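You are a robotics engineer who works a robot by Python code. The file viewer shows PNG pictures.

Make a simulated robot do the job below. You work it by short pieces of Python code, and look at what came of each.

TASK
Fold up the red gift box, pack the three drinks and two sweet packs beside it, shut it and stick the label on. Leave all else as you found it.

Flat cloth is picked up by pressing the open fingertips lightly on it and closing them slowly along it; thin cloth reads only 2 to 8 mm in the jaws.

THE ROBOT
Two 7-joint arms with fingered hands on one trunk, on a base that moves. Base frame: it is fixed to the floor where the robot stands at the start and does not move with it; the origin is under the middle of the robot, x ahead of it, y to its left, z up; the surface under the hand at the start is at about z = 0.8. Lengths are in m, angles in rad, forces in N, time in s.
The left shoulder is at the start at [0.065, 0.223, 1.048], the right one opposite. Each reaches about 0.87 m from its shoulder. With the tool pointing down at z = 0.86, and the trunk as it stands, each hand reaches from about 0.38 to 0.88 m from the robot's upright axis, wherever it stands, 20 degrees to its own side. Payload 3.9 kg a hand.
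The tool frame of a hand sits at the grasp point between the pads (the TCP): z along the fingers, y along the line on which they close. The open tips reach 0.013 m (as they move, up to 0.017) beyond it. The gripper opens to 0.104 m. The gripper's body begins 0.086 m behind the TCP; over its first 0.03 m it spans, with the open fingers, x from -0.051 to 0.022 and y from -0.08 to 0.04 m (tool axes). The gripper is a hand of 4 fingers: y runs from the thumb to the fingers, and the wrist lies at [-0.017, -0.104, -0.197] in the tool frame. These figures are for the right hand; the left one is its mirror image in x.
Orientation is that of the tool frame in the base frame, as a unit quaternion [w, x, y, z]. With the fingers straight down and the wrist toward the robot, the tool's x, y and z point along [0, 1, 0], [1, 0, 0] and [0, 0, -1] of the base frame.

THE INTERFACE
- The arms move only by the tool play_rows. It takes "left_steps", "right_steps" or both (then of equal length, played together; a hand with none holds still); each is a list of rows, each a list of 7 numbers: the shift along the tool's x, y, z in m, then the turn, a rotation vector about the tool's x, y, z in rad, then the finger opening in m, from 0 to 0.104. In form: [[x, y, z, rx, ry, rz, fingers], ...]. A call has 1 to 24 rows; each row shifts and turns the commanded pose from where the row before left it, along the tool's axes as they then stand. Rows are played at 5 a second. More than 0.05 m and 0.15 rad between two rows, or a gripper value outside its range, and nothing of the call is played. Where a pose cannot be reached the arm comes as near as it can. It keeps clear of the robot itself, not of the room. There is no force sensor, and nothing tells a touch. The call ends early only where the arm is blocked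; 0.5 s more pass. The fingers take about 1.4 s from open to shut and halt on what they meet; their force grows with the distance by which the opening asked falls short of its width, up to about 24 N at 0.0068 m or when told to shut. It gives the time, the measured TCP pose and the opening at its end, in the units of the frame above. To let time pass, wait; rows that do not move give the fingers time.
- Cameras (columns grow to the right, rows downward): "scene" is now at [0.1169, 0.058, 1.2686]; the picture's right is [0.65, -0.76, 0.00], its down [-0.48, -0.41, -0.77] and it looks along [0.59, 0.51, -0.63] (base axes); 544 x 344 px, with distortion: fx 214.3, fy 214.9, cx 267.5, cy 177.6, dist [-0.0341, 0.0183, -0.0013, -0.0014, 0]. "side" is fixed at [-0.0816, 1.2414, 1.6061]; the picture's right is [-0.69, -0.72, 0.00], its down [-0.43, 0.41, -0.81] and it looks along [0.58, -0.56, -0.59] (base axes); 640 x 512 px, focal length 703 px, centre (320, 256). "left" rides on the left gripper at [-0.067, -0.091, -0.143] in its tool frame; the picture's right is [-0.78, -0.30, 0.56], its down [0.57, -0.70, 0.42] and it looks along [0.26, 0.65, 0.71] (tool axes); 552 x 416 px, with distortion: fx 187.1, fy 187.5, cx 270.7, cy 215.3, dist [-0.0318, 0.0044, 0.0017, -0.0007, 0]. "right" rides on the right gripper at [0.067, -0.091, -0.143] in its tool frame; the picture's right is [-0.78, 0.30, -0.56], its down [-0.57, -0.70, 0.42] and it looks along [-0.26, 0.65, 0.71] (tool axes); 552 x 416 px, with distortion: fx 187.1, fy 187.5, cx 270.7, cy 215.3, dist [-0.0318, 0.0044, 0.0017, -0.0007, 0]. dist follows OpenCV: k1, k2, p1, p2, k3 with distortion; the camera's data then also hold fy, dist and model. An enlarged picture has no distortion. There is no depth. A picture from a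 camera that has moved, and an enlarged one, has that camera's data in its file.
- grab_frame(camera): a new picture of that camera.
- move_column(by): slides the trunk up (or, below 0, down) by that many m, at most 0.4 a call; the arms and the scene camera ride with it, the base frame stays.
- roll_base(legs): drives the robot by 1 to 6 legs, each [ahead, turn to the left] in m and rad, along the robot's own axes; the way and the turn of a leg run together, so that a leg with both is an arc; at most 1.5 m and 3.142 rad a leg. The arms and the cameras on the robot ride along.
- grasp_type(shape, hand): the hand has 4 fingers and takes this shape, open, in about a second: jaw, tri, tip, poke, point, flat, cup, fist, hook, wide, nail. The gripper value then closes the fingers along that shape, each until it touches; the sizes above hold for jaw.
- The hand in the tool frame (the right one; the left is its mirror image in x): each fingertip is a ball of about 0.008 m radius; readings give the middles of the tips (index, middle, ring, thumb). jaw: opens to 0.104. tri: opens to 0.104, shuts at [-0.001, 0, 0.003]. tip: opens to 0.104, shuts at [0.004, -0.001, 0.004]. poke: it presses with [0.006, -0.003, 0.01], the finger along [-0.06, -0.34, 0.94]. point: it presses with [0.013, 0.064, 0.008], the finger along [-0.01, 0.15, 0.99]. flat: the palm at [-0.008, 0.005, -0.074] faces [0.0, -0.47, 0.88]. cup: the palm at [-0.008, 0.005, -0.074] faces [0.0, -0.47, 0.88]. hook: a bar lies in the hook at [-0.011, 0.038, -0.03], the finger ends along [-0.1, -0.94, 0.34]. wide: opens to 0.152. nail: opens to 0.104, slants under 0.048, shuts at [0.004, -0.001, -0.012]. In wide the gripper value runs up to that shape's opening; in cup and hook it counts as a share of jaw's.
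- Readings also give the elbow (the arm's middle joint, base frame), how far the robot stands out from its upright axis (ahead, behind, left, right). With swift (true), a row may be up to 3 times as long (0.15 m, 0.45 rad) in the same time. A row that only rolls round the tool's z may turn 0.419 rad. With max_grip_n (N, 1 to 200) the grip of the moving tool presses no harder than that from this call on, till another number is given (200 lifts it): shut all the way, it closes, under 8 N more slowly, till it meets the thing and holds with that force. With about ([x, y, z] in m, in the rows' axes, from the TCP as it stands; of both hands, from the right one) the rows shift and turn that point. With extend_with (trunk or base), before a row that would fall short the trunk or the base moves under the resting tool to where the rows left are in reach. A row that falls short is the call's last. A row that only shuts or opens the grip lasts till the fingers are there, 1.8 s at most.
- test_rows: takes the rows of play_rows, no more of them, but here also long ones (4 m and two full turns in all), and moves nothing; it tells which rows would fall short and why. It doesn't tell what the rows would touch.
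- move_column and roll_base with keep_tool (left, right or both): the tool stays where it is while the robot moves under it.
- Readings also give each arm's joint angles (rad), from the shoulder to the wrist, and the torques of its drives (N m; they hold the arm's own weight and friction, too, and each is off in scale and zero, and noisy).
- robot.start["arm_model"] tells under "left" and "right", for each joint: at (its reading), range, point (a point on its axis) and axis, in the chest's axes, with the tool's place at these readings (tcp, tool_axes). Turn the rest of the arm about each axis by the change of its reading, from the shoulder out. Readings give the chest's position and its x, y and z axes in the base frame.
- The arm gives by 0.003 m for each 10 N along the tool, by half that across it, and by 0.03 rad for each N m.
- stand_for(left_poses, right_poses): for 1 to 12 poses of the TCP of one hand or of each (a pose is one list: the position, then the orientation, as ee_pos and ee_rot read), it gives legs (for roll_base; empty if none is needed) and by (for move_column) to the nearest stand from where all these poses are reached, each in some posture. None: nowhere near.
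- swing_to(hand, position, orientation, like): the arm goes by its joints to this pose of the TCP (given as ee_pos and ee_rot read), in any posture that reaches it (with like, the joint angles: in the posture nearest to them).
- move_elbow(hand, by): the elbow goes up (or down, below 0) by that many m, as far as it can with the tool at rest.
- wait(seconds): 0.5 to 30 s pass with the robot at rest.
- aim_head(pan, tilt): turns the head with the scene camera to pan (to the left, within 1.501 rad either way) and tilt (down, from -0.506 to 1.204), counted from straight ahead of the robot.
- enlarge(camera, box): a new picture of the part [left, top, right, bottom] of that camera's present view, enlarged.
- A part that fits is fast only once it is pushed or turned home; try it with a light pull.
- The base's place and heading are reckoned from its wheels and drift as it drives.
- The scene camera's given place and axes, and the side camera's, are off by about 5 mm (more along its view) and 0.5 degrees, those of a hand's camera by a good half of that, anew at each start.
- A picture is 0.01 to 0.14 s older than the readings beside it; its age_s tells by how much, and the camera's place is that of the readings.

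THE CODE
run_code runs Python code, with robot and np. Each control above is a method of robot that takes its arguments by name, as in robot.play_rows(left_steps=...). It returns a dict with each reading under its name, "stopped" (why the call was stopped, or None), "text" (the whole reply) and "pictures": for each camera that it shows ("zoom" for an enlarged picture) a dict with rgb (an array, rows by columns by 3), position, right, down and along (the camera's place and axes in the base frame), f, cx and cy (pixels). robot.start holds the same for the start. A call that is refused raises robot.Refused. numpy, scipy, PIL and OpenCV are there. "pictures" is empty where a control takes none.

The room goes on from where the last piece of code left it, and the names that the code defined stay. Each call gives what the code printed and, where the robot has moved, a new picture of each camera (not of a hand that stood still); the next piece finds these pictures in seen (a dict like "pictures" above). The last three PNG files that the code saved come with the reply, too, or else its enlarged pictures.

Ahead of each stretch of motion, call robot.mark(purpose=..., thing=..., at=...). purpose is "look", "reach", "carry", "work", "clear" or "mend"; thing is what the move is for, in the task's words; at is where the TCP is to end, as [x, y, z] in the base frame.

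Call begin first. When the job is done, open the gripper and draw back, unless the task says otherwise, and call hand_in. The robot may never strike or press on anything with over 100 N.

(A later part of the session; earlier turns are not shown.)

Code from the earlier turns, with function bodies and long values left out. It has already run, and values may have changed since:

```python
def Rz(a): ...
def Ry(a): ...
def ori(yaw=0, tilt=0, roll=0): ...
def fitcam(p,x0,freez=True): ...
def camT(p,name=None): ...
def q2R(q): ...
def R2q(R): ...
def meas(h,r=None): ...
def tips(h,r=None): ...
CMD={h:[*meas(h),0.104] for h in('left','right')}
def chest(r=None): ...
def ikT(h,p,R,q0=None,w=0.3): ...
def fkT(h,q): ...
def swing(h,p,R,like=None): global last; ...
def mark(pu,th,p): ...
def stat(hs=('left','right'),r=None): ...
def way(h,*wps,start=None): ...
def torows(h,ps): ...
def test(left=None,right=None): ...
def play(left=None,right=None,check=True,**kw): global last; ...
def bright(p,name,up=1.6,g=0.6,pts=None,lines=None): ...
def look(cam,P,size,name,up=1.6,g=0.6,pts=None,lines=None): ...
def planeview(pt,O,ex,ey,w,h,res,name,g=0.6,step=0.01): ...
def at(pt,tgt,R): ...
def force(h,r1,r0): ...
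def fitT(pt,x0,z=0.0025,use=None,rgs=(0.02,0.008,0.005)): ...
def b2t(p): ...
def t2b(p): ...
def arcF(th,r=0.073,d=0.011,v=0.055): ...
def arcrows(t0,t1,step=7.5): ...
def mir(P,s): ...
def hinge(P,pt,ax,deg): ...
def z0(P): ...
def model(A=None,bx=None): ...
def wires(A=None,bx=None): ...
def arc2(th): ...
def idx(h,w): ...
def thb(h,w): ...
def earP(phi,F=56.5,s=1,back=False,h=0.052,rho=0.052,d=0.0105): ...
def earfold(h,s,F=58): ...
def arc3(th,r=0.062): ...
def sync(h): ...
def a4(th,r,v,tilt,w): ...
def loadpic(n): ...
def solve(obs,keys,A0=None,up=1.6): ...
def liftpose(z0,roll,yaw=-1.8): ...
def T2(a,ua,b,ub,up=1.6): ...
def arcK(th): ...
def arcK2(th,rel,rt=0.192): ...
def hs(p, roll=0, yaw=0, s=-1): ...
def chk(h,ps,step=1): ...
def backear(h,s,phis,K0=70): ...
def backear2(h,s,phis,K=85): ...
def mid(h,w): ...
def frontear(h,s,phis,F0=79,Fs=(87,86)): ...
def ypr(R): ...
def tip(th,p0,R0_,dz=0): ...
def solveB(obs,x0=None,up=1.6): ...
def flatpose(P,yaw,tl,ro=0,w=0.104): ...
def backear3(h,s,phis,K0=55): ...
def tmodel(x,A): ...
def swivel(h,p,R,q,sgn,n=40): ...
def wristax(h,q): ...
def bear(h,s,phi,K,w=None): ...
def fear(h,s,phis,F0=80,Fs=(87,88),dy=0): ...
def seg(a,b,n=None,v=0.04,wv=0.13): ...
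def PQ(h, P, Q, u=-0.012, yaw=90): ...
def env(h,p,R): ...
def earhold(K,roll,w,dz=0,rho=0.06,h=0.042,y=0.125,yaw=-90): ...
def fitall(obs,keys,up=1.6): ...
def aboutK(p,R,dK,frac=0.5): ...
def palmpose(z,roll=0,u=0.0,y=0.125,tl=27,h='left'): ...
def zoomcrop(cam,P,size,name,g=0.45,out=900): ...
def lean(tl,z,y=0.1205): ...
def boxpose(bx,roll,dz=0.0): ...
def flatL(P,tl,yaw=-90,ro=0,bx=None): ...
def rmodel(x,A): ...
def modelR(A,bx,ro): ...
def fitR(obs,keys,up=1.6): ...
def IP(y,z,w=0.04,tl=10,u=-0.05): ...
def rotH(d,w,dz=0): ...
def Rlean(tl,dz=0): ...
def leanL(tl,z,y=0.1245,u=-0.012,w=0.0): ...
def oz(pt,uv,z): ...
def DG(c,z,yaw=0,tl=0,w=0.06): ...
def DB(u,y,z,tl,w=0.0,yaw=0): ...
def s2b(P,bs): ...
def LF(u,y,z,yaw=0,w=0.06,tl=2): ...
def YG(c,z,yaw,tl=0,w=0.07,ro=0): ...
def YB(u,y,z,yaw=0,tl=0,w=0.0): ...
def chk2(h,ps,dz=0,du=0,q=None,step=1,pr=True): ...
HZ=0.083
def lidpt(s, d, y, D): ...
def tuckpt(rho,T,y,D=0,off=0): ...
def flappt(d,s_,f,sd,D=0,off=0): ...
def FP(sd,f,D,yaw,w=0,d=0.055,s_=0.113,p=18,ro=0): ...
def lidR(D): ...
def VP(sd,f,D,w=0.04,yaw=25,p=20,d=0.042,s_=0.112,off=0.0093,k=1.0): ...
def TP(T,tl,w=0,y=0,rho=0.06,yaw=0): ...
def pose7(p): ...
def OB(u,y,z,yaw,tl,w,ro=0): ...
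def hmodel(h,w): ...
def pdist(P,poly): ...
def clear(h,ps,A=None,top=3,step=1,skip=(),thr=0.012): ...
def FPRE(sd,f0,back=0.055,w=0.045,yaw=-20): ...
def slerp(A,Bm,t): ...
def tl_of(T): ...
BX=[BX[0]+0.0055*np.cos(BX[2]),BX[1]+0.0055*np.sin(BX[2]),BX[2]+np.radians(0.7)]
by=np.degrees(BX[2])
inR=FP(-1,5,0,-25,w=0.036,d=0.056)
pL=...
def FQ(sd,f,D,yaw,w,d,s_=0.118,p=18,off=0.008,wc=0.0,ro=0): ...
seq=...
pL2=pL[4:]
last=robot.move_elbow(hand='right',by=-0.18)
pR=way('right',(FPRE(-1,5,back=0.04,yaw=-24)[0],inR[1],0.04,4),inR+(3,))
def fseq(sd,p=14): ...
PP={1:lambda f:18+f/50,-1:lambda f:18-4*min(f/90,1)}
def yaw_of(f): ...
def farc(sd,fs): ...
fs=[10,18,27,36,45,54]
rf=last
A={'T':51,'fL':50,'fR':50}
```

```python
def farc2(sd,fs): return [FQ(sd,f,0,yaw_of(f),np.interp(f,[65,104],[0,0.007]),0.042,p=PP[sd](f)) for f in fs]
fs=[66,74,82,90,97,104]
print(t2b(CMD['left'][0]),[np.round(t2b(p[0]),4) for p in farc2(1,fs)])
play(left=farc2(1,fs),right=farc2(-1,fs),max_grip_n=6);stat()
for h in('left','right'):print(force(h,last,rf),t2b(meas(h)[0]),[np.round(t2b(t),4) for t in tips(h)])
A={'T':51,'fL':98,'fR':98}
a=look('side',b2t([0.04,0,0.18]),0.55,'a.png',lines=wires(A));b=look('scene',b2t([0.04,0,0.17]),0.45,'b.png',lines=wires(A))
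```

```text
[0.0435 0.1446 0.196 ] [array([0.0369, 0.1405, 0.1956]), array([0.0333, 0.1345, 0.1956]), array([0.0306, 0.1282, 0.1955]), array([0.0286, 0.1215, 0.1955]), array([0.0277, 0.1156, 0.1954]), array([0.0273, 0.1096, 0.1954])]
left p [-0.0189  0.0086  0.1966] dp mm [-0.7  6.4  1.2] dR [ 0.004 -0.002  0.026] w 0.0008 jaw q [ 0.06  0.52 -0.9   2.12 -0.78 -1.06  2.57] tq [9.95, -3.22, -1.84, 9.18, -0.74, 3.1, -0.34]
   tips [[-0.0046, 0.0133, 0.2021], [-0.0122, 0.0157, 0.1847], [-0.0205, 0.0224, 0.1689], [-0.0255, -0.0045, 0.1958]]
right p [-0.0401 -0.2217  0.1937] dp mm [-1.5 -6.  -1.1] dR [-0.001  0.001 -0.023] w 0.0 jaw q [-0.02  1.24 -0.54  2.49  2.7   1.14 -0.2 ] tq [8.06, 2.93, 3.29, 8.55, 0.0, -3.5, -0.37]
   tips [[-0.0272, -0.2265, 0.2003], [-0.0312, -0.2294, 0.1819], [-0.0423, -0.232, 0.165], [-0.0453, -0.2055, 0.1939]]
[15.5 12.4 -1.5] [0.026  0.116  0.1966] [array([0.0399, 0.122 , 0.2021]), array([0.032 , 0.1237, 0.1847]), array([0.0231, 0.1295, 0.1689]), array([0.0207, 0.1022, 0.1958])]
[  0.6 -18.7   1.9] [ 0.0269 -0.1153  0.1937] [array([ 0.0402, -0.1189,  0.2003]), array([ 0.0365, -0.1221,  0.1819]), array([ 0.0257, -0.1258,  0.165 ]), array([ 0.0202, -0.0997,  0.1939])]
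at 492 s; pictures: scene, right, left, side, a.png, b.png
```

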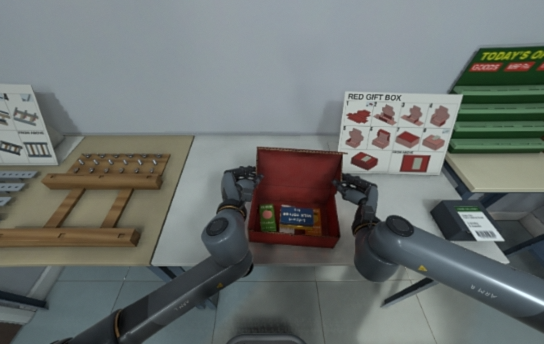

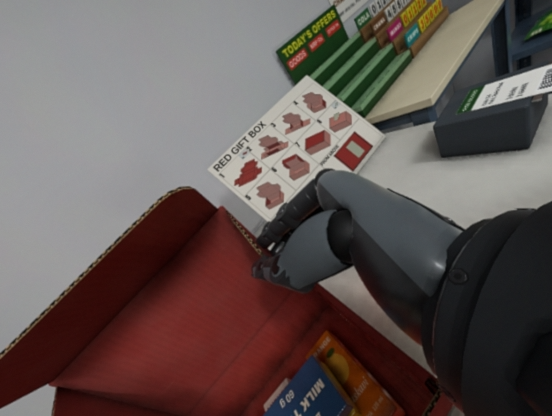

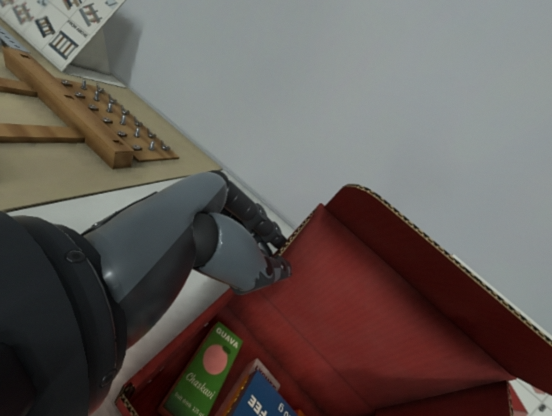

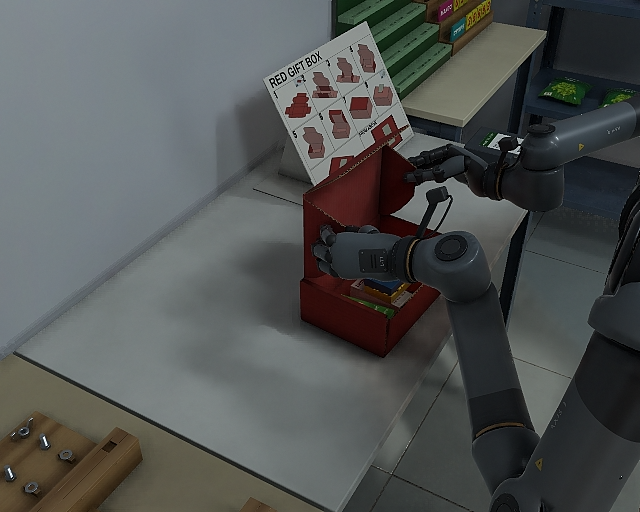

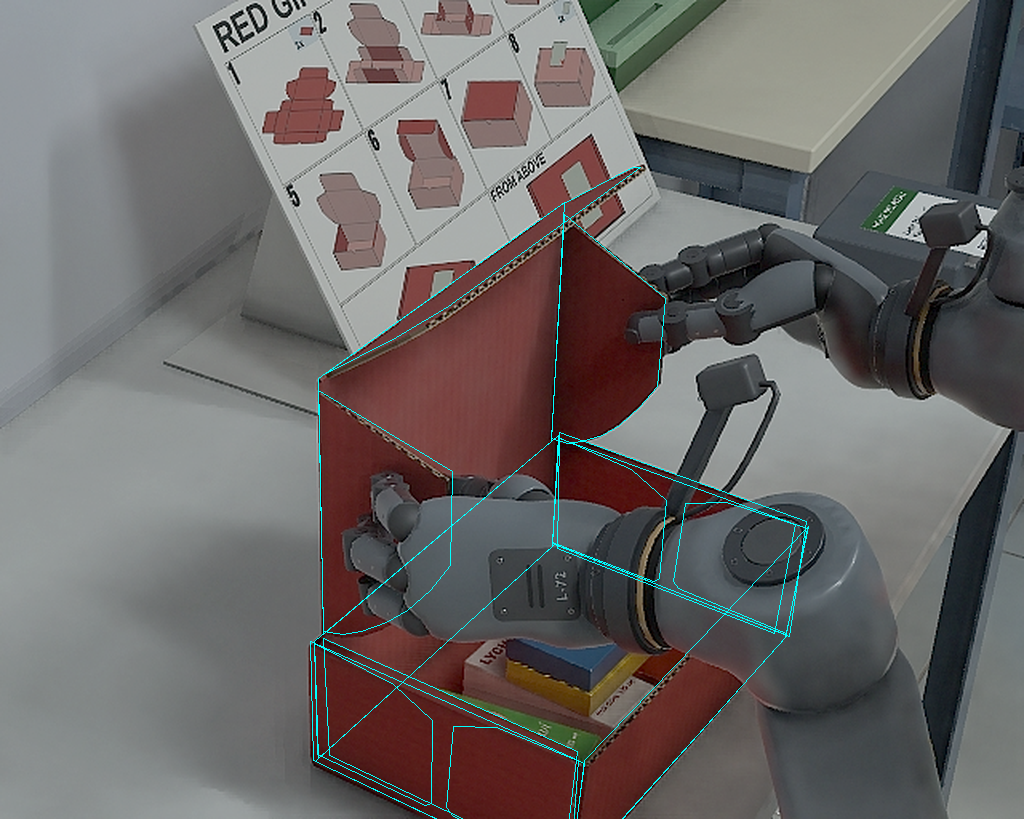

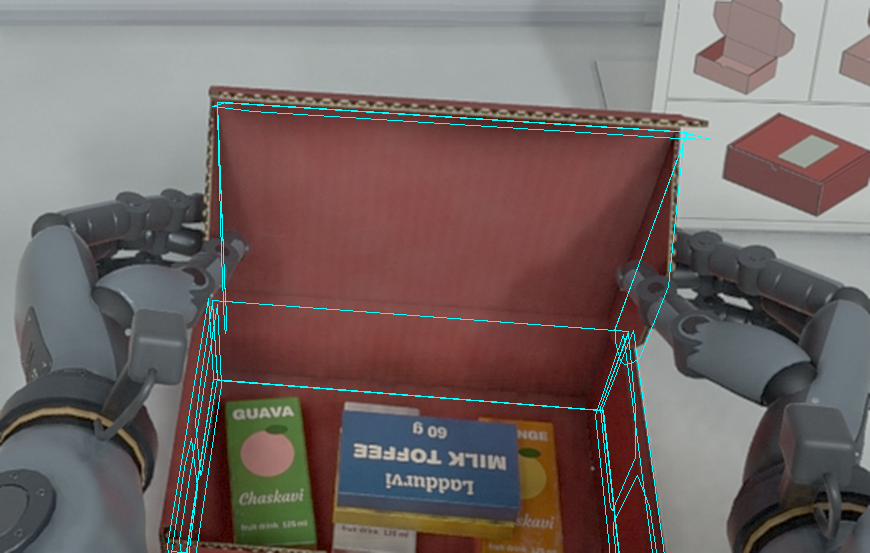

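```python
def carry(h,Ds,k,dy=0):
    p0,R0_,w=CMD[h];piv=(idx(h,0.001)+thb(h,0.001))/2;c0=t2b(p0+R0_@piv);hg=np.array([0.0815,0,HZ]);out=[]
    for D in Ds:
        c=hg+Ry(-np.radians(D))@(c0-hg)+[0,dy*min(1,D/4),0];R=lidR(D*k)@R0_;out.append((at(piv,b2t(c),R),R,w))
    return out
Ds=[2,6,11,16,21,26,31,36,40,43]
for h in('left','right'):
    for k in(0,0.25,0.45):
        ps=carry(h,Ds,k);print(h,k,end=' ');test(**{h:ps});q,o=chk2(h,ps,pr=False);print(np.round(q,2),np.round(o.T,3).tolist())
    clear(h,carry(h,[20,43],0.35),[{'T':51,'fL':104,'fR':104,'D':D} for D in(20,43)],top=8,thr=0.02)
```

```text
left 0 left every row is in reach
left fingertips at the last pose, as now bent (base frame): [[0.492, 0.608, 0.936], [0.484, 0.61, 0.919], [0.474, 0.613, 0.902], [0.476, 0.587, 0.93]]
[-0.57  0.05 -0.67  2.03 -1.21 -0.44  2.38] [[0.0, 0.0, 0.0, 0.0, 0.0, 0.0, 0.0, 0.0, 0.0, 0.0], [0.41, 0.41, 0.408, 0.408, 0.412, 0.42, 0.433, 0.45, 0.46, 0.455]]
left 0.25 left left hand would fall short: row 10 (row 10: joint 7 at its end (1 is at the shoulder); short by 0.006 m and 0.017 rad; another posture of the arm reaches the last pose; with extend_with the robot looks for a place from which the rows are in reach)
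left fingertips at the last pose, as now bent (base frame): [[0.491, 0.608, 0.938], [0.486, 0.61, 0.92], [0.48, 0.615, 0.902], [0.477, 0.587, 0.929]]
[-0.32  0.41 -0.76  1.92 -1.56 -0.66  3.  ] [[0.0, 0.0, 0.0, 0.0, 0.0, 0.0, 0.0, 0.0, 0.002, 0.023], [0.415, 0.426, 0.438, 0.454, 0.444, 0.444, 0.271, 0.099, 0.0, 0.0]]
left 0.45 left left hand would fall short: row 7, 8, 9, 10 (row 7: joint 7 at its end (1 is at the shoulder); short by 0.006 m and 0.017 rad; another posture of the arm reaches the last pose; with extend_with the robot looks for a place from which the rows are in reach)
left fingertips at the last pose, as now bent (base frame): [[0.49, 0.608, 0.939], [0.488, 0.611, 0.921], [0.484, 0.616, 0.902], [0.478, 0.587, 0.928]]
[-0.05  0.63 -1.01  1.83 -1.57 -0.98  3.  ] [[0.0, 0.0, 0.0, 0.0, 0.0, 0.0, 0.024, 0.062, 0.087, 0.103], [0.419, 0.439, 0.464, 0.453, 0.326, 0.085, 0.0, 0.0, 0.0, 0.0]]
0 [-0.008  0.11   0.171] 0.0 [(-9.3, 'tdist', 'flapL'), (-8.6, 'ttip', 'flapL'), (-2.9, 'itip', 'flapL')] low 0.134
1 [-0.036  0.11   0.129] 0.0 [(-10.0, 'tdist', 'flapL'), (-8.7, 'ttip', 'flapL'), (-2.9, 'itip', 'flapL'), (6.7, 'rtip', 'innerL'), (7.5, 'rtip', 'outerL'), (12.1, 'rdip', 'outerL'), (15.8, 'rdip', 'innerL')] low 0.073
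right 0 right every row is in reach
right fingertips at the last pose, as now bent (base frame): [[0.536, 0.386, 0.935], [0.533, 0.382, 0.916], [0.524, 0.376, 0.899], [0.513, 0.4, 0.929]]
[-0.38  1.01 -0.53  2.47  2.3   0.96 -0.2 ] [[0.0, 0.0, 0.0, 0.001, 0.002, 0.001, 0.0, 0.0, 0.0, 0.0], [0.025, 0.015, 0.004, 0.0, 0.0, 0.0, 0.006, 0.017, 0.03, 0.041]]
right 0.25 right every row is in reach
right fingertips at the last pose, as now bent (base frame): [[0.535, 0.385, 0.937], [0.536, 0.383, 0.918], [0.53, 0.377, 0.899], [0.514, 0.401, 0.927]]
[-0.4   0.92 -0.63  2.37  1.89  0.95  0.  ] [[0.0, 0.0, 0.0, 0.0, 0.0, 0.0, 0.0, 0.0, 0.0, 0.0], [0.027, 0.02, 0.016, 0.019, 0.027, 0.043, 0.064, 0.092, 0.119, 0.141]]
right 0.45 right every row is in reach
right fingertips at the last pose, as now bent (base frame): [[0.534, 0.385, 0.938], [0.537, 0.383, 0.919], [0.534, 0.378, 0.9], [0.515, 0.401, 0.926]]
[-0.37  0.86 -0.71  2.26  1.61  1.    0.17] [[0.0, 0.0, 0.0, 0.0, 0.0, 0.0, 0.0, 0.0, 0.0, 0.0], [0.028, 0.025, 0.029, 0.04, 0.061, 0.09, 0.128, 0.174, 0.217, 0.252]]
0 [-0.008 -0.109  0.17 ] 0.0 [(-9.4, 'tdist', 'flapR'), (-8.0, 'ttip', 'flapR'), (-2.9, 'itip', 'flapR')] low 0.124
1 [-0.036 -0.109  0.129] 0.0 [(-9.9, 'tdist', 'flapR'), (-8.1, 'ttip', 'flapR'), (-2.9, 'itip', 'flapR'), (6.1, 'rtip', 'innerR'), (7.8, 'rtip', 'outerR'), (9.1, 'rdip', 'outerR'), (12.8, 'rdip', 'innerR'), (19.0, 'rmid', 'outerR')] low 0.052
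at 492 s; pictures: scene, side
```

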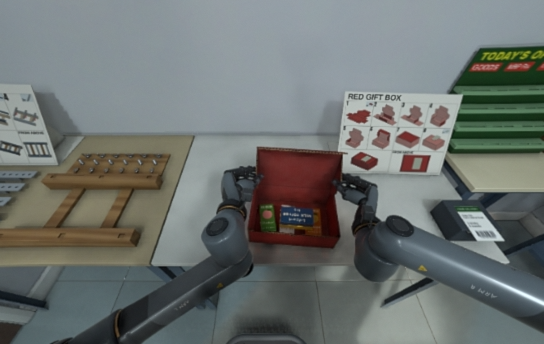

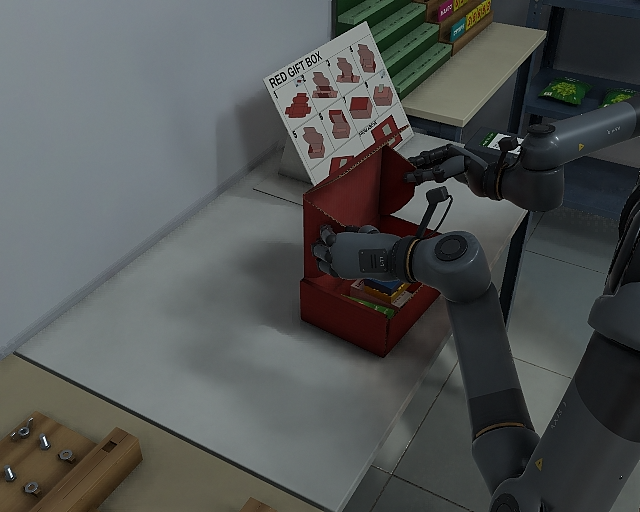

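```python
Ds=[2,6,11,16,21,26,31,36,39,42]
cL=carry('left',Ds,0.0,-0.002);cR=carry('right',Ds,0.3,0.0005)
mark('work','box lid with its dust flaps',cR[-1][0])
play(left=cL[:5],right=cR[:5]);stat()
for h in('left','right'):print(t2b(meas(h)[0]),[np.round(t2b(t),4) for t in tips(h)])
A={'T':51,'fL':96,'fR':97,'D':21.5}
a=look('side',b2t([0.02,0,0.15]),0.5,'a.png',lines=wires(A));b=look('scene',b2t([0.02,0,0.15]),0.45,'b.png')
```

```text
left p [-0.0564  0.0071  0.1728] dp mm [-0.5  3.3  3.5] dR [-0.005 -0.011  0.021] w 0.0004 jaw q [-0.04  0.56 -0.95  2.14 -0.93 -1.03  2.68] tq [5.2, -0.96, -2.2, 7.63, -0.16, 2.46, -0.43]
   tips [[-0.0422, 0.0109, 0.1788], [-0.0493, 0.0148, 0.1606], [-0.0577, 0.0206, 0.145], [-0.0648, -0.0069, 0.169]]
right p [-0.0769 -0.2153  0.1707] dp mm [-1.1 -3.6  2.1] dR [-0.    -0.012 -0.022] w 0.0 jaw q [-0.16  1.16 -0.67  2.49  2.28  1.14 -0.08] tq [3.02, 4.29, 0.77, 8.19, 0.3, -2.73, -0.56]
   tips [[-0.0653, -0.221, 0.1782], [-0.0654, -0.2242, 0.16], [-0.0755, -0.2259, 0.1421], [-0.0818, -0.2002, 0.1685]]
[-0.0112  0.1109  0.1728] [array([0.0026, 0.116 , 0.1788]), array([-0.0048,  0.1192,  0.1606]), array([-0.0138,  0.1242,  0.145 ]), array([-0.0182,  0.0961,  0.169 ])]
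[-0.0103 -0.1125  0.1707] [array([ 0.0018, -0.1171,  0.1782]), array([ 0.002 , -0.1202,  0.16  ]), array([-0.0079, -0.123 ,  0.1421]), array([-0.0166, -0.0979,  0.1685])]
at 494 s; pictures: scene, right, left, side, a.png, b.png
```

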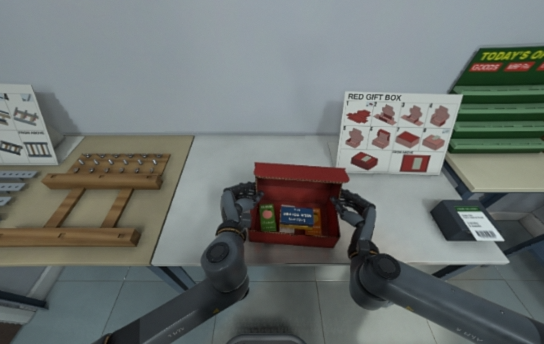

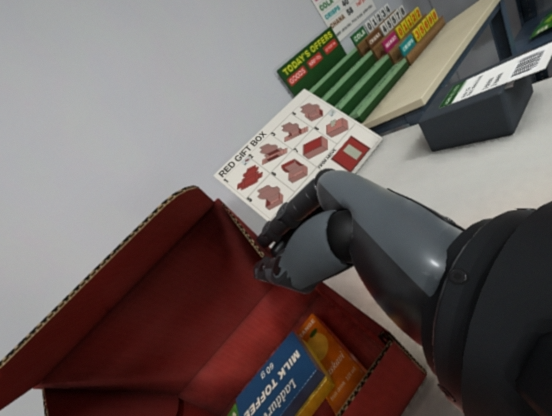

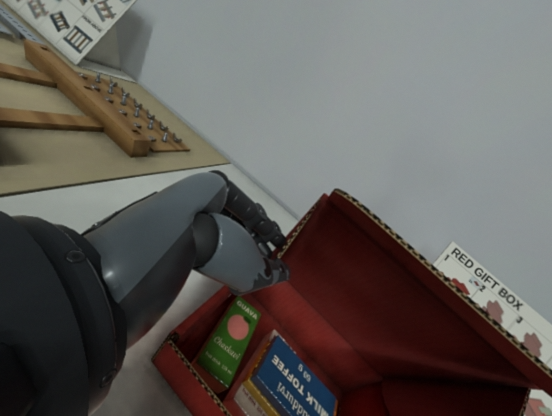

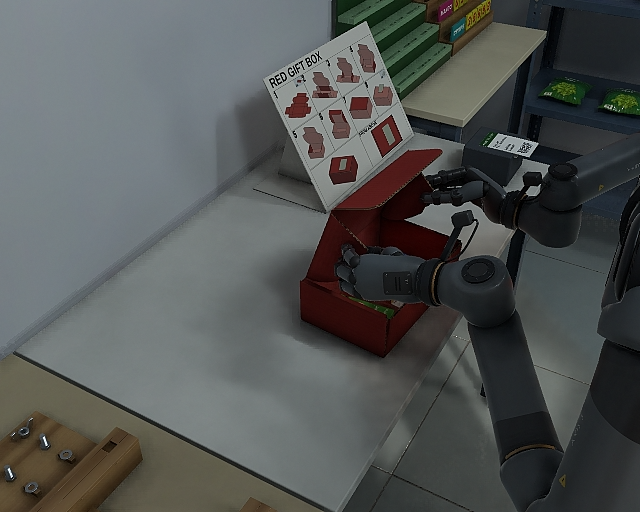

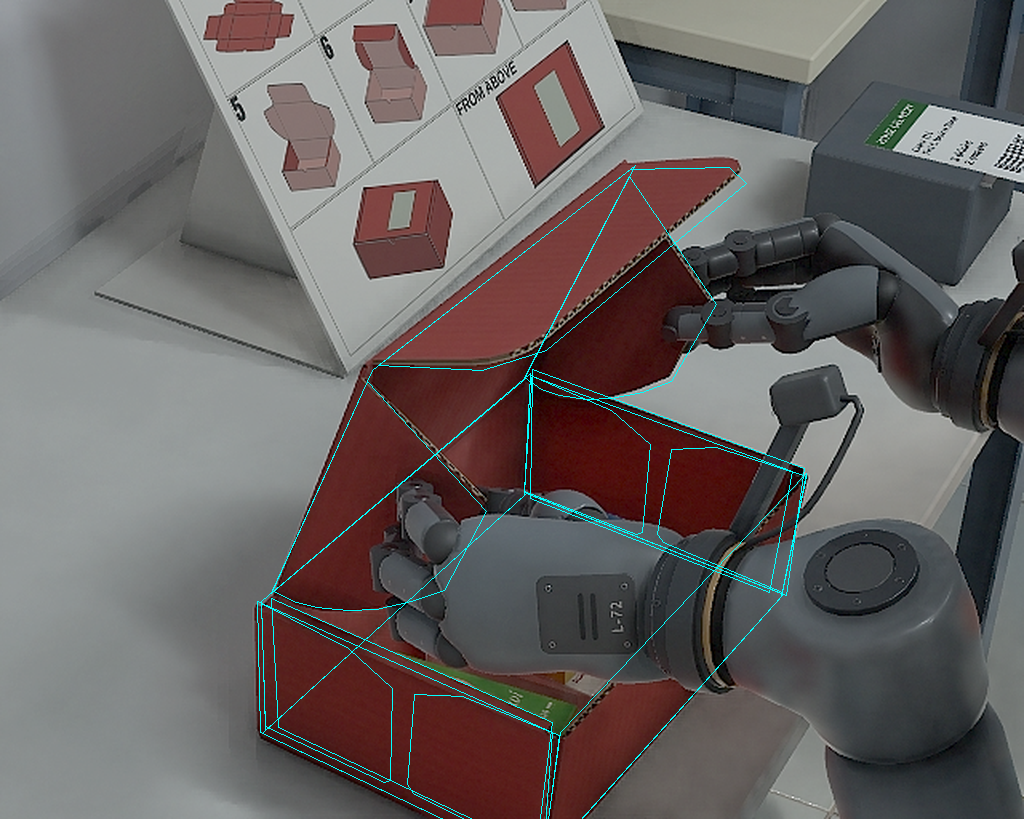

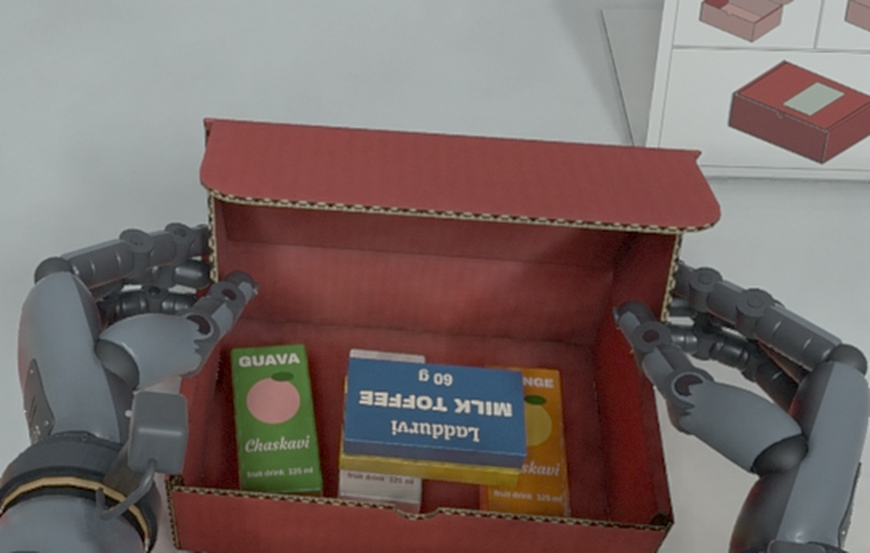

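```python
play(left=cL[5:],right=cR[5:]);stat()
for h in('left','right'):print(t2b(meas(h)[0]),[np.round(t2b(t),4) for t in tips(h)])
A={'T':50,'fL':98,'fR':98,'D':40.5}
a=look('side',b2t([0.0,0,0.13]),0.5,'a.png',lines=wires(A));b=look('scene',b2t([0.0,0,0.13]),0.45,'b.png')
```

```text
left p [-0.082   0.0086  0.1337] dp mm [-0.4  2.3  2.2] dR [-0.004 -0.01   0.019] w 0.0004 jaw q [-0.12  0.59 -0.97  2.08 -1.07 -0.96  2.81] tq [5.25, -0.7, -0.38, 8.54, -0.91, 1.71, -0.19]
   tips [[-0.0678, 0.0115, 0.1402], [-0.0767, 0.0139, 0.1222], [-0.0833, 0.0221, 0.1059], [-0.091, -0.0061, 0.133]]
right p [-0.1025 -0.2122  0.1328] dp mm [-1.4 -3.   2.1] dR [ 0.005 -0.007 -0.015] w 0.0 jaw q [-0.23  1.05 -0.81  2.36  1.9   1.15  0.09] tq [1.88, 3.88, 0.48, 6.58, -0.36, -1.85, -0.27]
   tips [[-0.0917, -0.2178, 0.1415], [-0.0929, -0.22, 0.1231], [-0.0981, -0.2231, 0.1045], [-0.1065, -0.1968, 0.1312]]
[-0.0368  0.1099  0.1337] [array([-0.0229,  0.1142,  0.1402]), array([-0.032 ,  0.1157,  0.1222]), array([-0.0394,  0.1232,  0.1059]), array([-0.0443,  0.0944,  0.133 ])]
[-0.0361 -0.1119  0.1328] [array([-0.0248, -0.1164,  0.1415]), array([-0.0258, -0.1187,  0.1231]), array([-0.0306, -0.1223,  0.1045]), array([-0.0416, -0.0969,  0.1312])]
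at 495 s; pictures: scene, right, left, side, a.png, b.png
```

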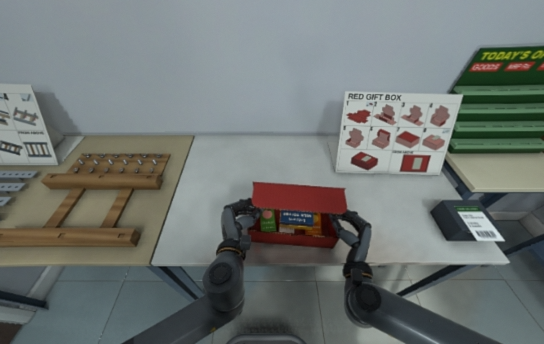

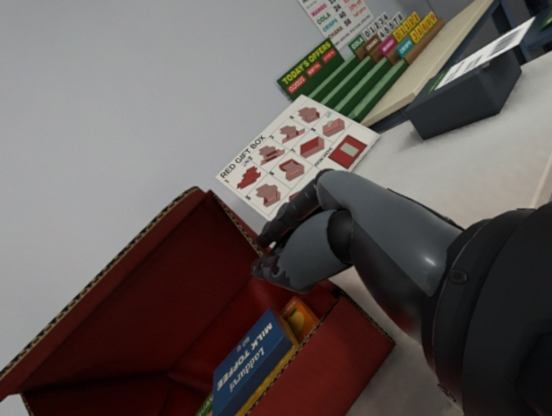

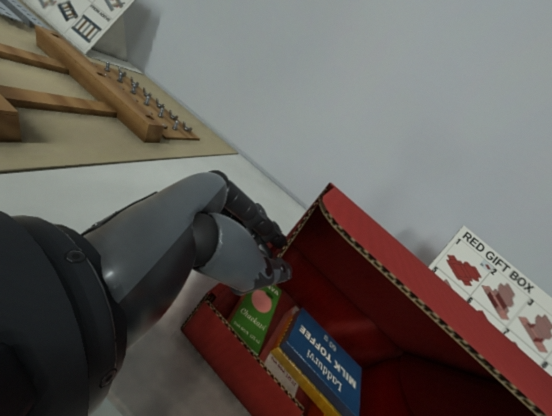

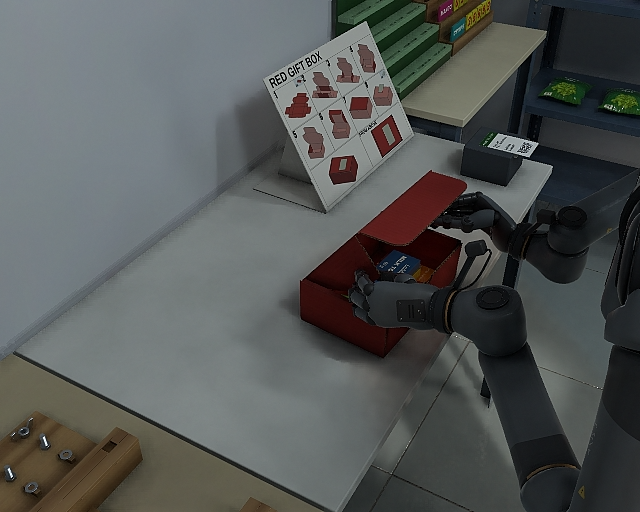

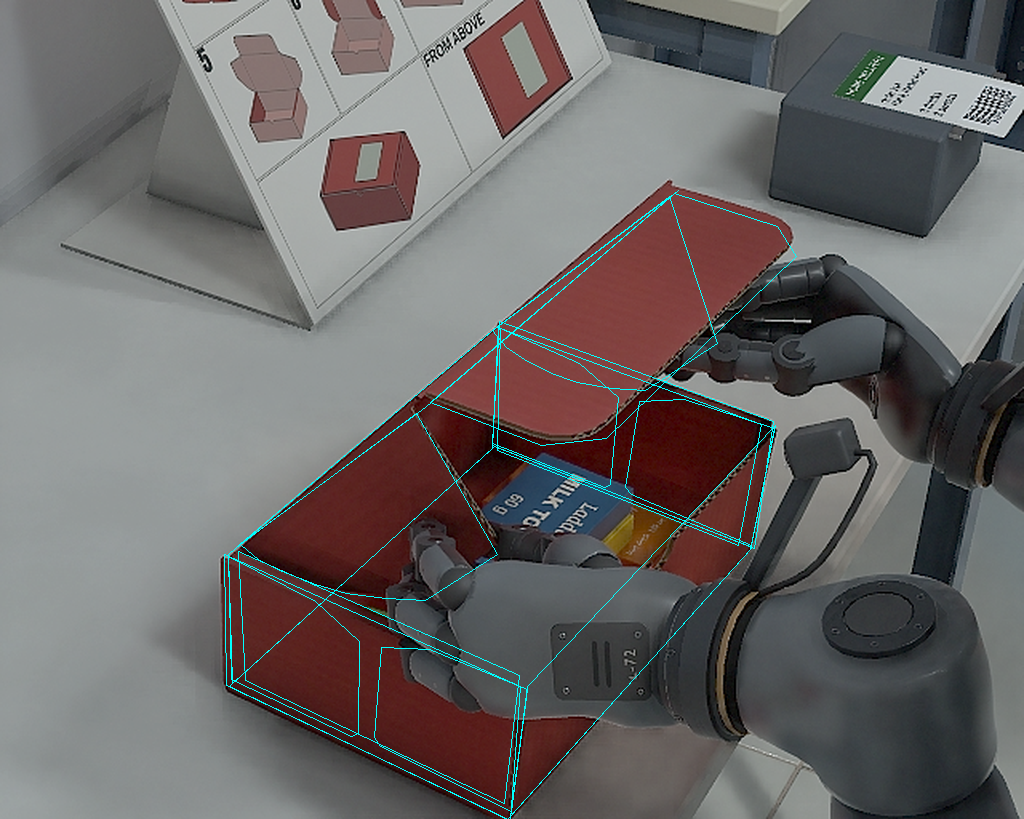

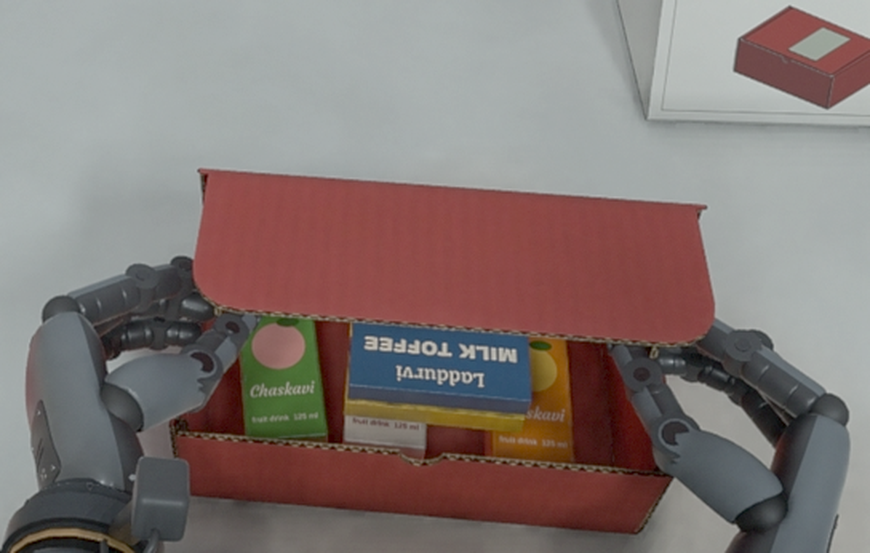

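```python
def CV(D,T,w=0.055,rho=0.045,y=0.012,tmin=2,fs=None,ex=0.0):
    th=tuckpt(rho,T,y,D,0.0093);L=w+0.017
    # finger tip on the lid's back at distance L from the thumb
    ss=np.linspace(0.158,0.06,400);F=np.array([lidpt(s,-0.0093+ex,y,D) for s in ss]);i=np.argmin(np.abs(np.linalg.norm(F-th,axis=1)-L));v=F[i]-th
    tl=max(tmin,np.degrees(np.arctan2(v[2],v[0])));R=ori(by,tl,0)
    if fs is not None:fs.append((D,T,round(ss[i],3),round(tl,1)))
    return (at(thb('left',w),b2t(th),R),R,w)
def rel(h,out,w=0.03):
    p,R,_=CMD[h];sd=1 if h=='left' else -1
    p1=p+Rz(BX[2])@[0,sd*0.004,0.002]
    return [(p1,R,w)]*2+way(h,(p1-0.045*R[:,2]+[-0.008,0,0],R,w,2),start=(p1,R,w))
rL=rel('left',0);rR=rel('right',0)
s0=CV(33,50);s0=(s0[0]+[0,0,0.022],s0[1],s0[2])
tL=way('left',(b2t([-0.085,0.17,0.21]),slerp(CMD['left'][1],s0[1],0.35),0.04),(b2t([-0.05,0.12,0.265]),slerp(CMD['left'][1],s0[1],0.7),0.05),s0,start=rL[-1])
fs=[];sched=[(33,50),(36,60),(40,72),(44,84),(48,95),(52,104),(55,111),(59,112),(63,111),(67,109)]
cv=[CV(D,T,fs=fs) for D,T in sched];print(fs)
test(left=rL+tL+cv);test(left=rL+tL);chk2('left',rL+tL+cv,step=3)
A={'T':50,'fL':89,'fR':89,'D':35}
clear('left',rL+tL,A,step=2);clear('right',rR,A)
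clear('left',cv,[{'T':T,'fL':89,'fR':89,'D':D} for D,T in sched],top=5)
```

```text
[(33, 50, np.float64(0.135), 2), (36, 60, np.float64(0.133), 2), (40, 72, np.float64(0.13), 2), (44, 84, np.float64(0.125), 2), (48, 95, np.float64(0.119), np.float64(7.7)), (52, 104, np.float64(0.112), np.float64(12.0)), (55, 111, np.float64(0.106), np.float64(14.4)), (59, 112, np.float64(0.105), np.float64(18.2)), (63, 111, np.float64(0.106), np.float64(22.4)), (67, 109, np.float64(0.108), np.float64(26.7))]
left left hand would fall short: row 7, 8, 9, 10, 11, 12, 13, 14, 15, 16, 17, 18 (row 7: joint 4 at its end (1 is at the shoulder); short by 0.024 m and 0.175 rad; another posture of the arm reaches the last pose; with extend_with the robot looks for a place from which the rows are in reach)
left fingertips at the last pose, as now bent (base frame): [[0.503, 0.498, 0.921], [0.494, 0.516, 0.921], [0.491, 0.534, 0.925], [0.476, 0.501, 0.91]]
left left hand would fall short: row 7, 8, 9, 10, 11, 12, 13, 14, 15, 16 (row 7: joint 4 at its end (1 is at the shoulder); short by 0.007 m and 0.052 rad; another posture of the arm reaches the last pose; with extend_with the robot looks for a place from which the rows are in reach)
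left fingertips at the last pose, as now bent (base frame): [[0.536, 0.505, 1.053], [0.527, 0.522, 1.055], [0.525, 0.541, 1.059], [0.507, 0.507, 1.054]]
[-0.081  0.01   0.134] [-0.32  0.4  -0.81  2.07 -1.12 -0.75  2.63] e 0.0 mg 0.37 6 elb [-0.55  0.29  0.16] wr [-0.29  0.07  0.19]
[-0.12   0.039  0.149] [-0.69  0.19 -0.67  2.2  -1.2  -0.44  2.4 ] e 0.0 mg 0.31 3 elb [-0.65  0.22  0.19] wr [-0.33  0.09  0.2 ]
[-0.123  0.065  0.195] [-0.47  0.5  -0.71  2.51 -0.59 -0.89  1.75] e 0.0107 mg 0.0 3 elb [-0.59  0.32  0.19] wr [-0.31  0.14  0.28]
[-0.109  0.046  0.238] [-0.26 -0.02 -0.69  2.51 -0.41 -1.4   0.86] e 0.0283 mg 0.0 3 elb [-0.52  0.17  0.14] wr [-0.26  0.11  0.36]
[-0.088 -0.008  0.263] [ 0.22 -0.05 -0.7   2.36 -0.34 -1.83  0.76] e 0.0 mg 0.16 3 elb [-0.38  0.16  0.15] wr [-0.22  0.05  0.43]
[-0.067 -0.091  0.258] [ 0.59 -0.08 -0.78  2.02 -0.16 -1.98  0.8 ] e 0.0 mg 0.02 5 elb [-0.3   0.14  0.2 ] wr [-0.18 -0.06  0.45]
[-0.085 -0.089  0.201] [ 0.49  0.06 -0.91  2.06 -0.14 -1.88  0.92] e 0.0 mg 0.12 5 elb [-0.32  0.18  0.18] wr [-0.19 -0.06  0.39]
[-0.091 -0.089  0.154] [ 0.3   0.14 -1.05  2.06 -0.41 -1.62  0.98] e 0.0 mg 0.38 5 elb [-0.37  0.21  0.15] wr [-0.23 -0.06  0.32]
[-0.097 -0.088  0.128] [ 0.13  0.18 -1.11  2.02 -0.71 -1.37  1.05] e 0.0 mg 0.5 3 elb [-0.42  0.23  0.14] wr [-0.27 -0.06  0.27]
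[-0.101 -0.088  0.12 ] [ 0.07  0.21 -1.13  1.99 -0.83 -1.29  1.12] e 0.0 mg 0.52 3 elb [-0.43  0.23  0.14] wr [-0.28 -0.05  0.25]
0 [-0.036  0.112  0.134] 0.03 [(-1.5, 'itip', 'flapL'), (2.4, 'mtip', 'flapL'), (10.4, 'rtip', 'flapL')] low 0.096
2 [-0.057  0.124  0.141] 0.03 [(10.9, 'itip', 'flapL')] low 0.104
4 [-0.079  0.145  0.164] 0.033 [] low 0.129
6 [-0.083  0.162  0.195] 0.037 [] low 0.165
8 [-0.076  0.158  0.224] 0.043 [] low 0.2
10 [-0.059  0.132  0.251] 0.048 [] low 0.234
12 [-0.041  0.093  0.263] 0.051 [] low 0.247
14 [-0.022  0.039  0.26 ] 0.054 [] low 0.245
15 [-0.013  0.012  0.258] 0.055 [] low 0.245
0 [-0.035 -0.113  0.133] 0.03 [(0.1, 'itip', 'flapR'), (2.8, 'mtip', 'flapR'), (8.0, 'rtip', 'flapR')] low 0.066
1 [-0.035 -0.113  0.133] 0.03 [(0.1, 'itip', 'flapR'), (2.8, 'mtip', 'flapR'), (8.0, 'rtip', 'flapR')] low 0.066
2 [-0.057 -0.127  0.134] 0.03 [] low 0.067
3 [-0.079 -0.14   0.136] 0.03 [] low 0.069
0 [-0.013  0.012  0.236] 0.055 [(-3.1, 'ttip', 'tuck'), (8.6, 'tdist', 'tuck')] low 0.223
1 [-0.022  0.012  0.221] 0.055 [(-2.8, 'ttip', 'tuck'), (10.3, 'tdist', 'tuck')] low 0.208
2 [-0.03   0.012  0.201] 0.055 [(-2.2, 'ttip', 'tuck'), (4.3, 'itip', 'lid'), (4.3, 'mtip', 'lid'), (6.7, 'rtip', 'lid'), (11.5, 'tdist', 'tuck')] low 0.188
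3 [-0.034  0.012  0.181] 0.055 [(-2.7, 'itip', 'lid'), (-2.7, 'mtip', 'lid'), (-1.6, 'ttip', 'tuck'), (-0.1, 'rtip', 'lid'), (11.7, 'tdist', 'tuck')] low 0.169
4 [-0.036  0.012  0.167] 0.055 [(-3.1, 'itip', 'lid'), (-3.1, 'mtip', 'lid'), (-1.0, 'ttip', 'tuck'), (-0.6, 'rtip', 'lid'), (11.5, 'tdist', 'tuck')] low 0.151
5 [-0.036  0.012  0.154] 0.055 [(-3.0, 'itip', 'lid'), (-3.0, 'mtip', 'lid'), (-0.5, 'rtip', 'lid'), (-0.4, 'ttip', 'tuck'), (11.1, 'tdist', 'tuck')] low 0.135
6 [-0.035  0.012  0.145] 0.055 [(-2.9, 'itip', 'lid'), (-2.9, 'mtip', 'lid'), (-0.4, 'rtip', 'lid'), (-0.0, 'ttip', 'tuck'), (10.3, 'tdist', 'tuck')] low 0.124
7 [-0.038  0.012  0.136] 0.055 [(-2.9, 'itip', 'lid'), (-2.9, 'mtip', 'lid'), (-0.3, 'rtip', 'lid'), (0.1, 'ttip', 'tuck'), (10.3, 'tdist', 'tuck')] low 0.113
8 [-0.042  0.012  0.128] 0.055 [(-2.9, 'itip', 'lid'), (-2.9, 'mtip', 'lid'), (-0.3, 'rtip', 'lid'), (0.1, 'ttip', 'tuck'), (10.5, 'tdist', 'tuck')] low 0.103
9 [-0.047  0.012  0.12 ] 0.055 [(-2.8, 'itip', 'lid'), (-2.8, 'mtip', 'lid'), (-0.3, 'rtip', 'lid'), (0.0, 'ttip', 'tuck'), (8.3, 'ttip', 'front')] low 0.092
at 495 s; pictures: scene, side
```

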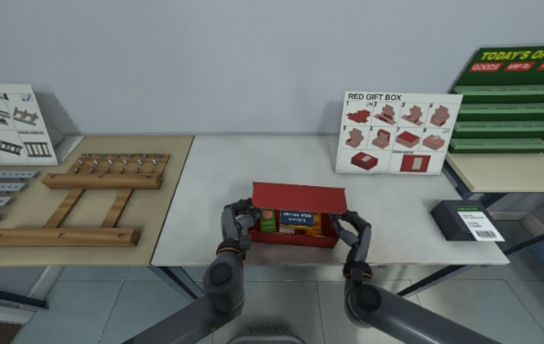

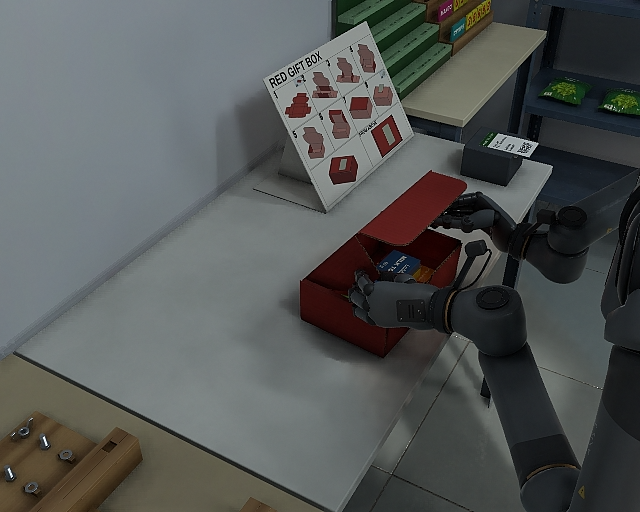

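```python
WV=0.049
s0=CV(33,52,WV,tmin=6);s0=(s0[0]+[0,0,0.02],s0[1],s0[2]);R1=CMD['left'][1]
rL=rel('left',0);p,R,w=rL[-1];rL=rL[:-1]+[(p+[0.01,0.006,-0.004],R,w)]
tL=way('left',(b2t([-0.04,0.175,0.16]),slerp(R1,s0[1],0.25),0.035),(b2t([0.01,0.175,0.215]),slerp(R1,s0[1],0.6),0.04),(b2t([0.015,0.11,0.255]),slerp(R1,s0[1],0.85),WV),s0,start=rL[-1])
fs=[];cv=[CV(D,T,WV,fs=fs,tmin=6) for D,T in sched];print([(a,b,float(c),float(d)) for a,b,c,d in fs])
test(left=rL+tL+cv);test(left=rL+tL);chk2('left',rL+tL+cv,step=3)
clear('left',rL+tL,A,step=1)
test(right=rR);_=chk2('right',rR)
```

```text
[(33, 50, 0.142, 6.0), (36, 60, 0.141, 6.0), (40, 72, 0.139, 6.0), (44, 84, 0.135, 7.5), (48, 95, 0.129, 14.4), (52, 104, 0.122, 18.7), (55, 111, 0.116, 20.9), (59, 112, 0.115, 24.7), (63, 111, 0.116, 28.9), (67, 109, 0.117, 33.2)]
left every row is in reach
left fingertips at the last pose, as now bent (base frame): [[0.499, 0.497, 0.924], [0.49, 0.515, 0.923], [0.486, 0.533, 0.928], [0.473, 0.5, 0.911]]
left every row is in reach
left fingertips at the last pose, as now bent (base frame): [[0.532, 0.504, 1.053], [0.523, 0.522, 1.054], [0.521, 0.541, 1.058], [0.503, 0.506, 1.052]]
[-0.081  0.01   0.134] [-0.32  0.4  -0.81  2.07 -1.12 -0.75  2.63] e 0.0 mg 0.37 6 elb [-0.55  0.29  0.16] wr [-0.29  0.07  0.19]
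[-0.11   0.045  0.145] [-0.67  0.18 -0.65  2.18 -1.15 -0.42  2.36] e 0.0 mg 0.33 3 elb [-0.64  0.22  0.19] wr [-0.32  0.1   0.2 ]
[-0.079  0.074  0.16 ] [-0.39  0.45 -0.62  2.35 -0.54 -0.77  1.78] e 0.0 mg 0.16 3 elb [-0.57  0.31  0.17] wr [-0.27  0.14  0.25]
[-0.042  0.07   0.201] [-0.02  0.54 -0.59  2.41 -0.13 -1.2   1.37] e 0.0 mg 0.1 3 elb [-0.45  0.33  0.17] wr [-0.21  0.14  0.33]
[-0.03   0.025  0.242] [ 0.38  0.47 -0.67  2.34  0.05 -1.62  1.14] e 0.0 mg 0.17 3 elb [-0.33  0.3   0.19] wr [-0.17  0.08  0.4 ]
[-0.058 -0.059  0.256] [ 0.76  0.4  -0.92  2.22  0.2  -1.87  1.23] e 0.0 mg 0.14 5 elb [-0.24  0.26  0.25] wr [-0.18 -0.02  0.44]
[-0.08  -0.09   0.223] [ 1.05  0.54 -1.22  2.22  0.42 -1.78  1.55] e 0.0 mg 0.23 5 elb [-0.2   0.28  0.32] wr [-0.2  -0.06  0.41]
[-0.095 -0.089  0.17 ] [ 1.06  0.59 -1.5   2.24  0.16 -1.7   1.74] e 0.0 mg 0.28 3 elb [-0.2   0.29  0.32] wr [-0.24 -0.06  0.33]
[-0.097 -0.088  0.139] [ 0.71  0.5  -1.47  2.12 -0.35 -1.64  1.58] e 0.0 mg 0.37 5 elb [-0.27  0.29  0.23] wr [-0.27 -0.05  0.27]
[-0.106 -0.087  0.122] [ 0.4   0.43 -1.39  2.01 -0.76 -1.47  1.47] e 0.0 mg 0.5 3 elb [-0.34  0.29  0.18] wr [-0.3  -0.05  0.23]
0 [-0.036  0.112  0.134] 0.03 [(-1.5, 'itip', 'flapL'), (2.4, 'mtip', 'flapL'), (10.4, 'rtip', 'flapL')] low 0.096
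1 [-0.036  0.112  0.134] 0.03 [(-1.5, 'itip', 'flapL'), (2.4, 'mtip', 'flapL'), (10.4, 'rtip', 'flapL')] low 0.096
2 [-0.057  0.124  0.141] 0.03 [(10.9, 'itip', 'flapL')] low 0.104
3 [-0.068  0.144  0.145] 0.03 [] low 0.107
4 [-0.059  0.154  0.15 ] 0.032 [] low 0.115
5 [-0.049  0.165  0.155] 0.033 [] low 0.122
6 [-0.04   0.175  0.16 ] 0.035 [] low 0.13
7 [-0.027  0.175  0.174] 0.036 [] low 0.147
8 [-0.015  0.175  0.188] 0.038 [] low 0.164
9 [-0.003  0.175  0.201] 0.039 [] low 0.181
10 [0.01  0.175 0.215] 0.04 [] low 0.198
11 [0.012 0.153 0.228] 0.043 [] low 0.211
12 [0.013 0.132 0.242] 0.046 [(10.5, 'ttip', 'tuck'), (10.9, 'ttip', 'lid')] low 0.224
13 [0.015 0.11  0.255] 0.049 [] low 0.238
14 [0.004 0.077 0.255] 0.049 [] low 0.239
15 [-0.006  0.045  0.256] 0.049 [] low 0.24
16 [-0.017  0.012  0.256] 0.049 [] low 0.241
right every row is in reach
right fingertips at the last pose, as now bent (base frame): [[0.5, 0.346, 0.944], [0.499, 0.344, 0.925], [0.495, 0.338, 0.906], [0.479, 0.361, 0.934]]
[-0.102 -0.213  0.133] [-0.26  1.05 -0.77  2.37  1.9   1.1   0.08] e 0.0 mg 0.14 3 elb [-0.51 -0.48  0.27] wr [-0.32 -0.23  0.12]
[-0.102 -0.213  0.133] [-0.29  1.03 -0.75  2.37  1.89  1.08  0.07] e 0.0 mg 0.14 3 elb [-0.52 -0.48  0.26] wr [-0.32 -0.23  0.12]
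[-0.125 -0.225  0.134] [-0.37  1.08 -0.74  2.41  1.83  1.1   0.13] e 0.0 mg 0.1 3 elb [-0.54 -0.49  0.28] wr [-0.35 -0.24  0.12]
[-0.148 -0.237  0.136] [-0.44  1.14 -0.74  2.44  1.77  1.13  0.18] e 0.0 mg 0.07 3 elb [-0.55 -0.5   0.3 ] wr [-0.37 -0.25  0.12]
at 495 s; pictures: scene, side
```

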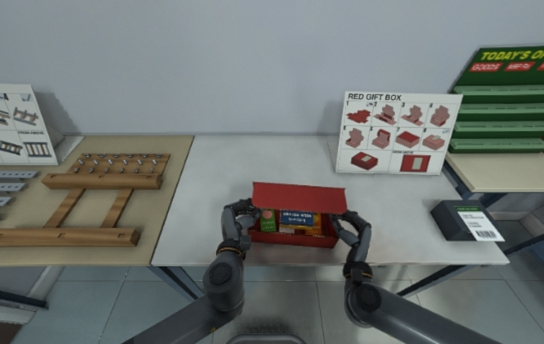

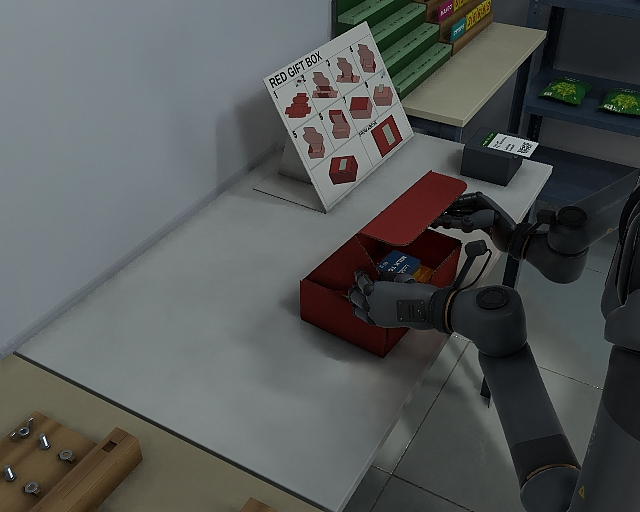

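```python
p,R,w=rR[-1];rR=rR[:-1]+[(p+[0.006,-0.012,0],R,w)]
mark('clear','dust flaps of the box lid',rR[-1][0])
play(left=rL,right=rR,max_grip_n=200);stat()
A={'T':50,'fL':89,'fR':89,'D':35}
a=look('side',b2t([0.0,0,0.13]),0.5,'a.png',lines=wires(A));b=look('scene',b2t([0.0,0,0.13]),0.45,'b.png')
```

```text
left p [-0.11    0.0454  0.1466] dp mm [-0.1  0.   1.6] dR [-0.007 -0.001 -0.002] w 0.0299 jaw q [-0.3   0.69 -0.88  2.22 -1.1  -0.87  2.8 ] tq [2.72, 0.89, 1.58, 8.18, -0.99, 0.13, -0.07]
   tips [[-0.0895, 0.0575, 0.1541], [-0.094, 0.062, 0.1349], [-0.1015, 0.0687, 0.1175], [-0.1246, 0.026, 0.1454]]
right p [-0.1437 -0.2496  0.1339] dp mm [-1.8 -1.1 -1.9] dR [0.007 0.004 0.003] w 0.0292 jaw q [-0.37  1.23 -0.79  2.44  1.82  1.19  0.24] tq [1.08, 6.55, 3.83, 7.27, -1.02, 0.43, -0.06]
   tips [[-0.1281, -0.2652, 0.1458], [-0.1276, -0.2678, 0.1257], [-0.1307, -0.2736, 0.1062], [-0.154, -0.2279, 0.1313]]
at 497 s; pictures: scene, right, left, side, a.png, b.png
```

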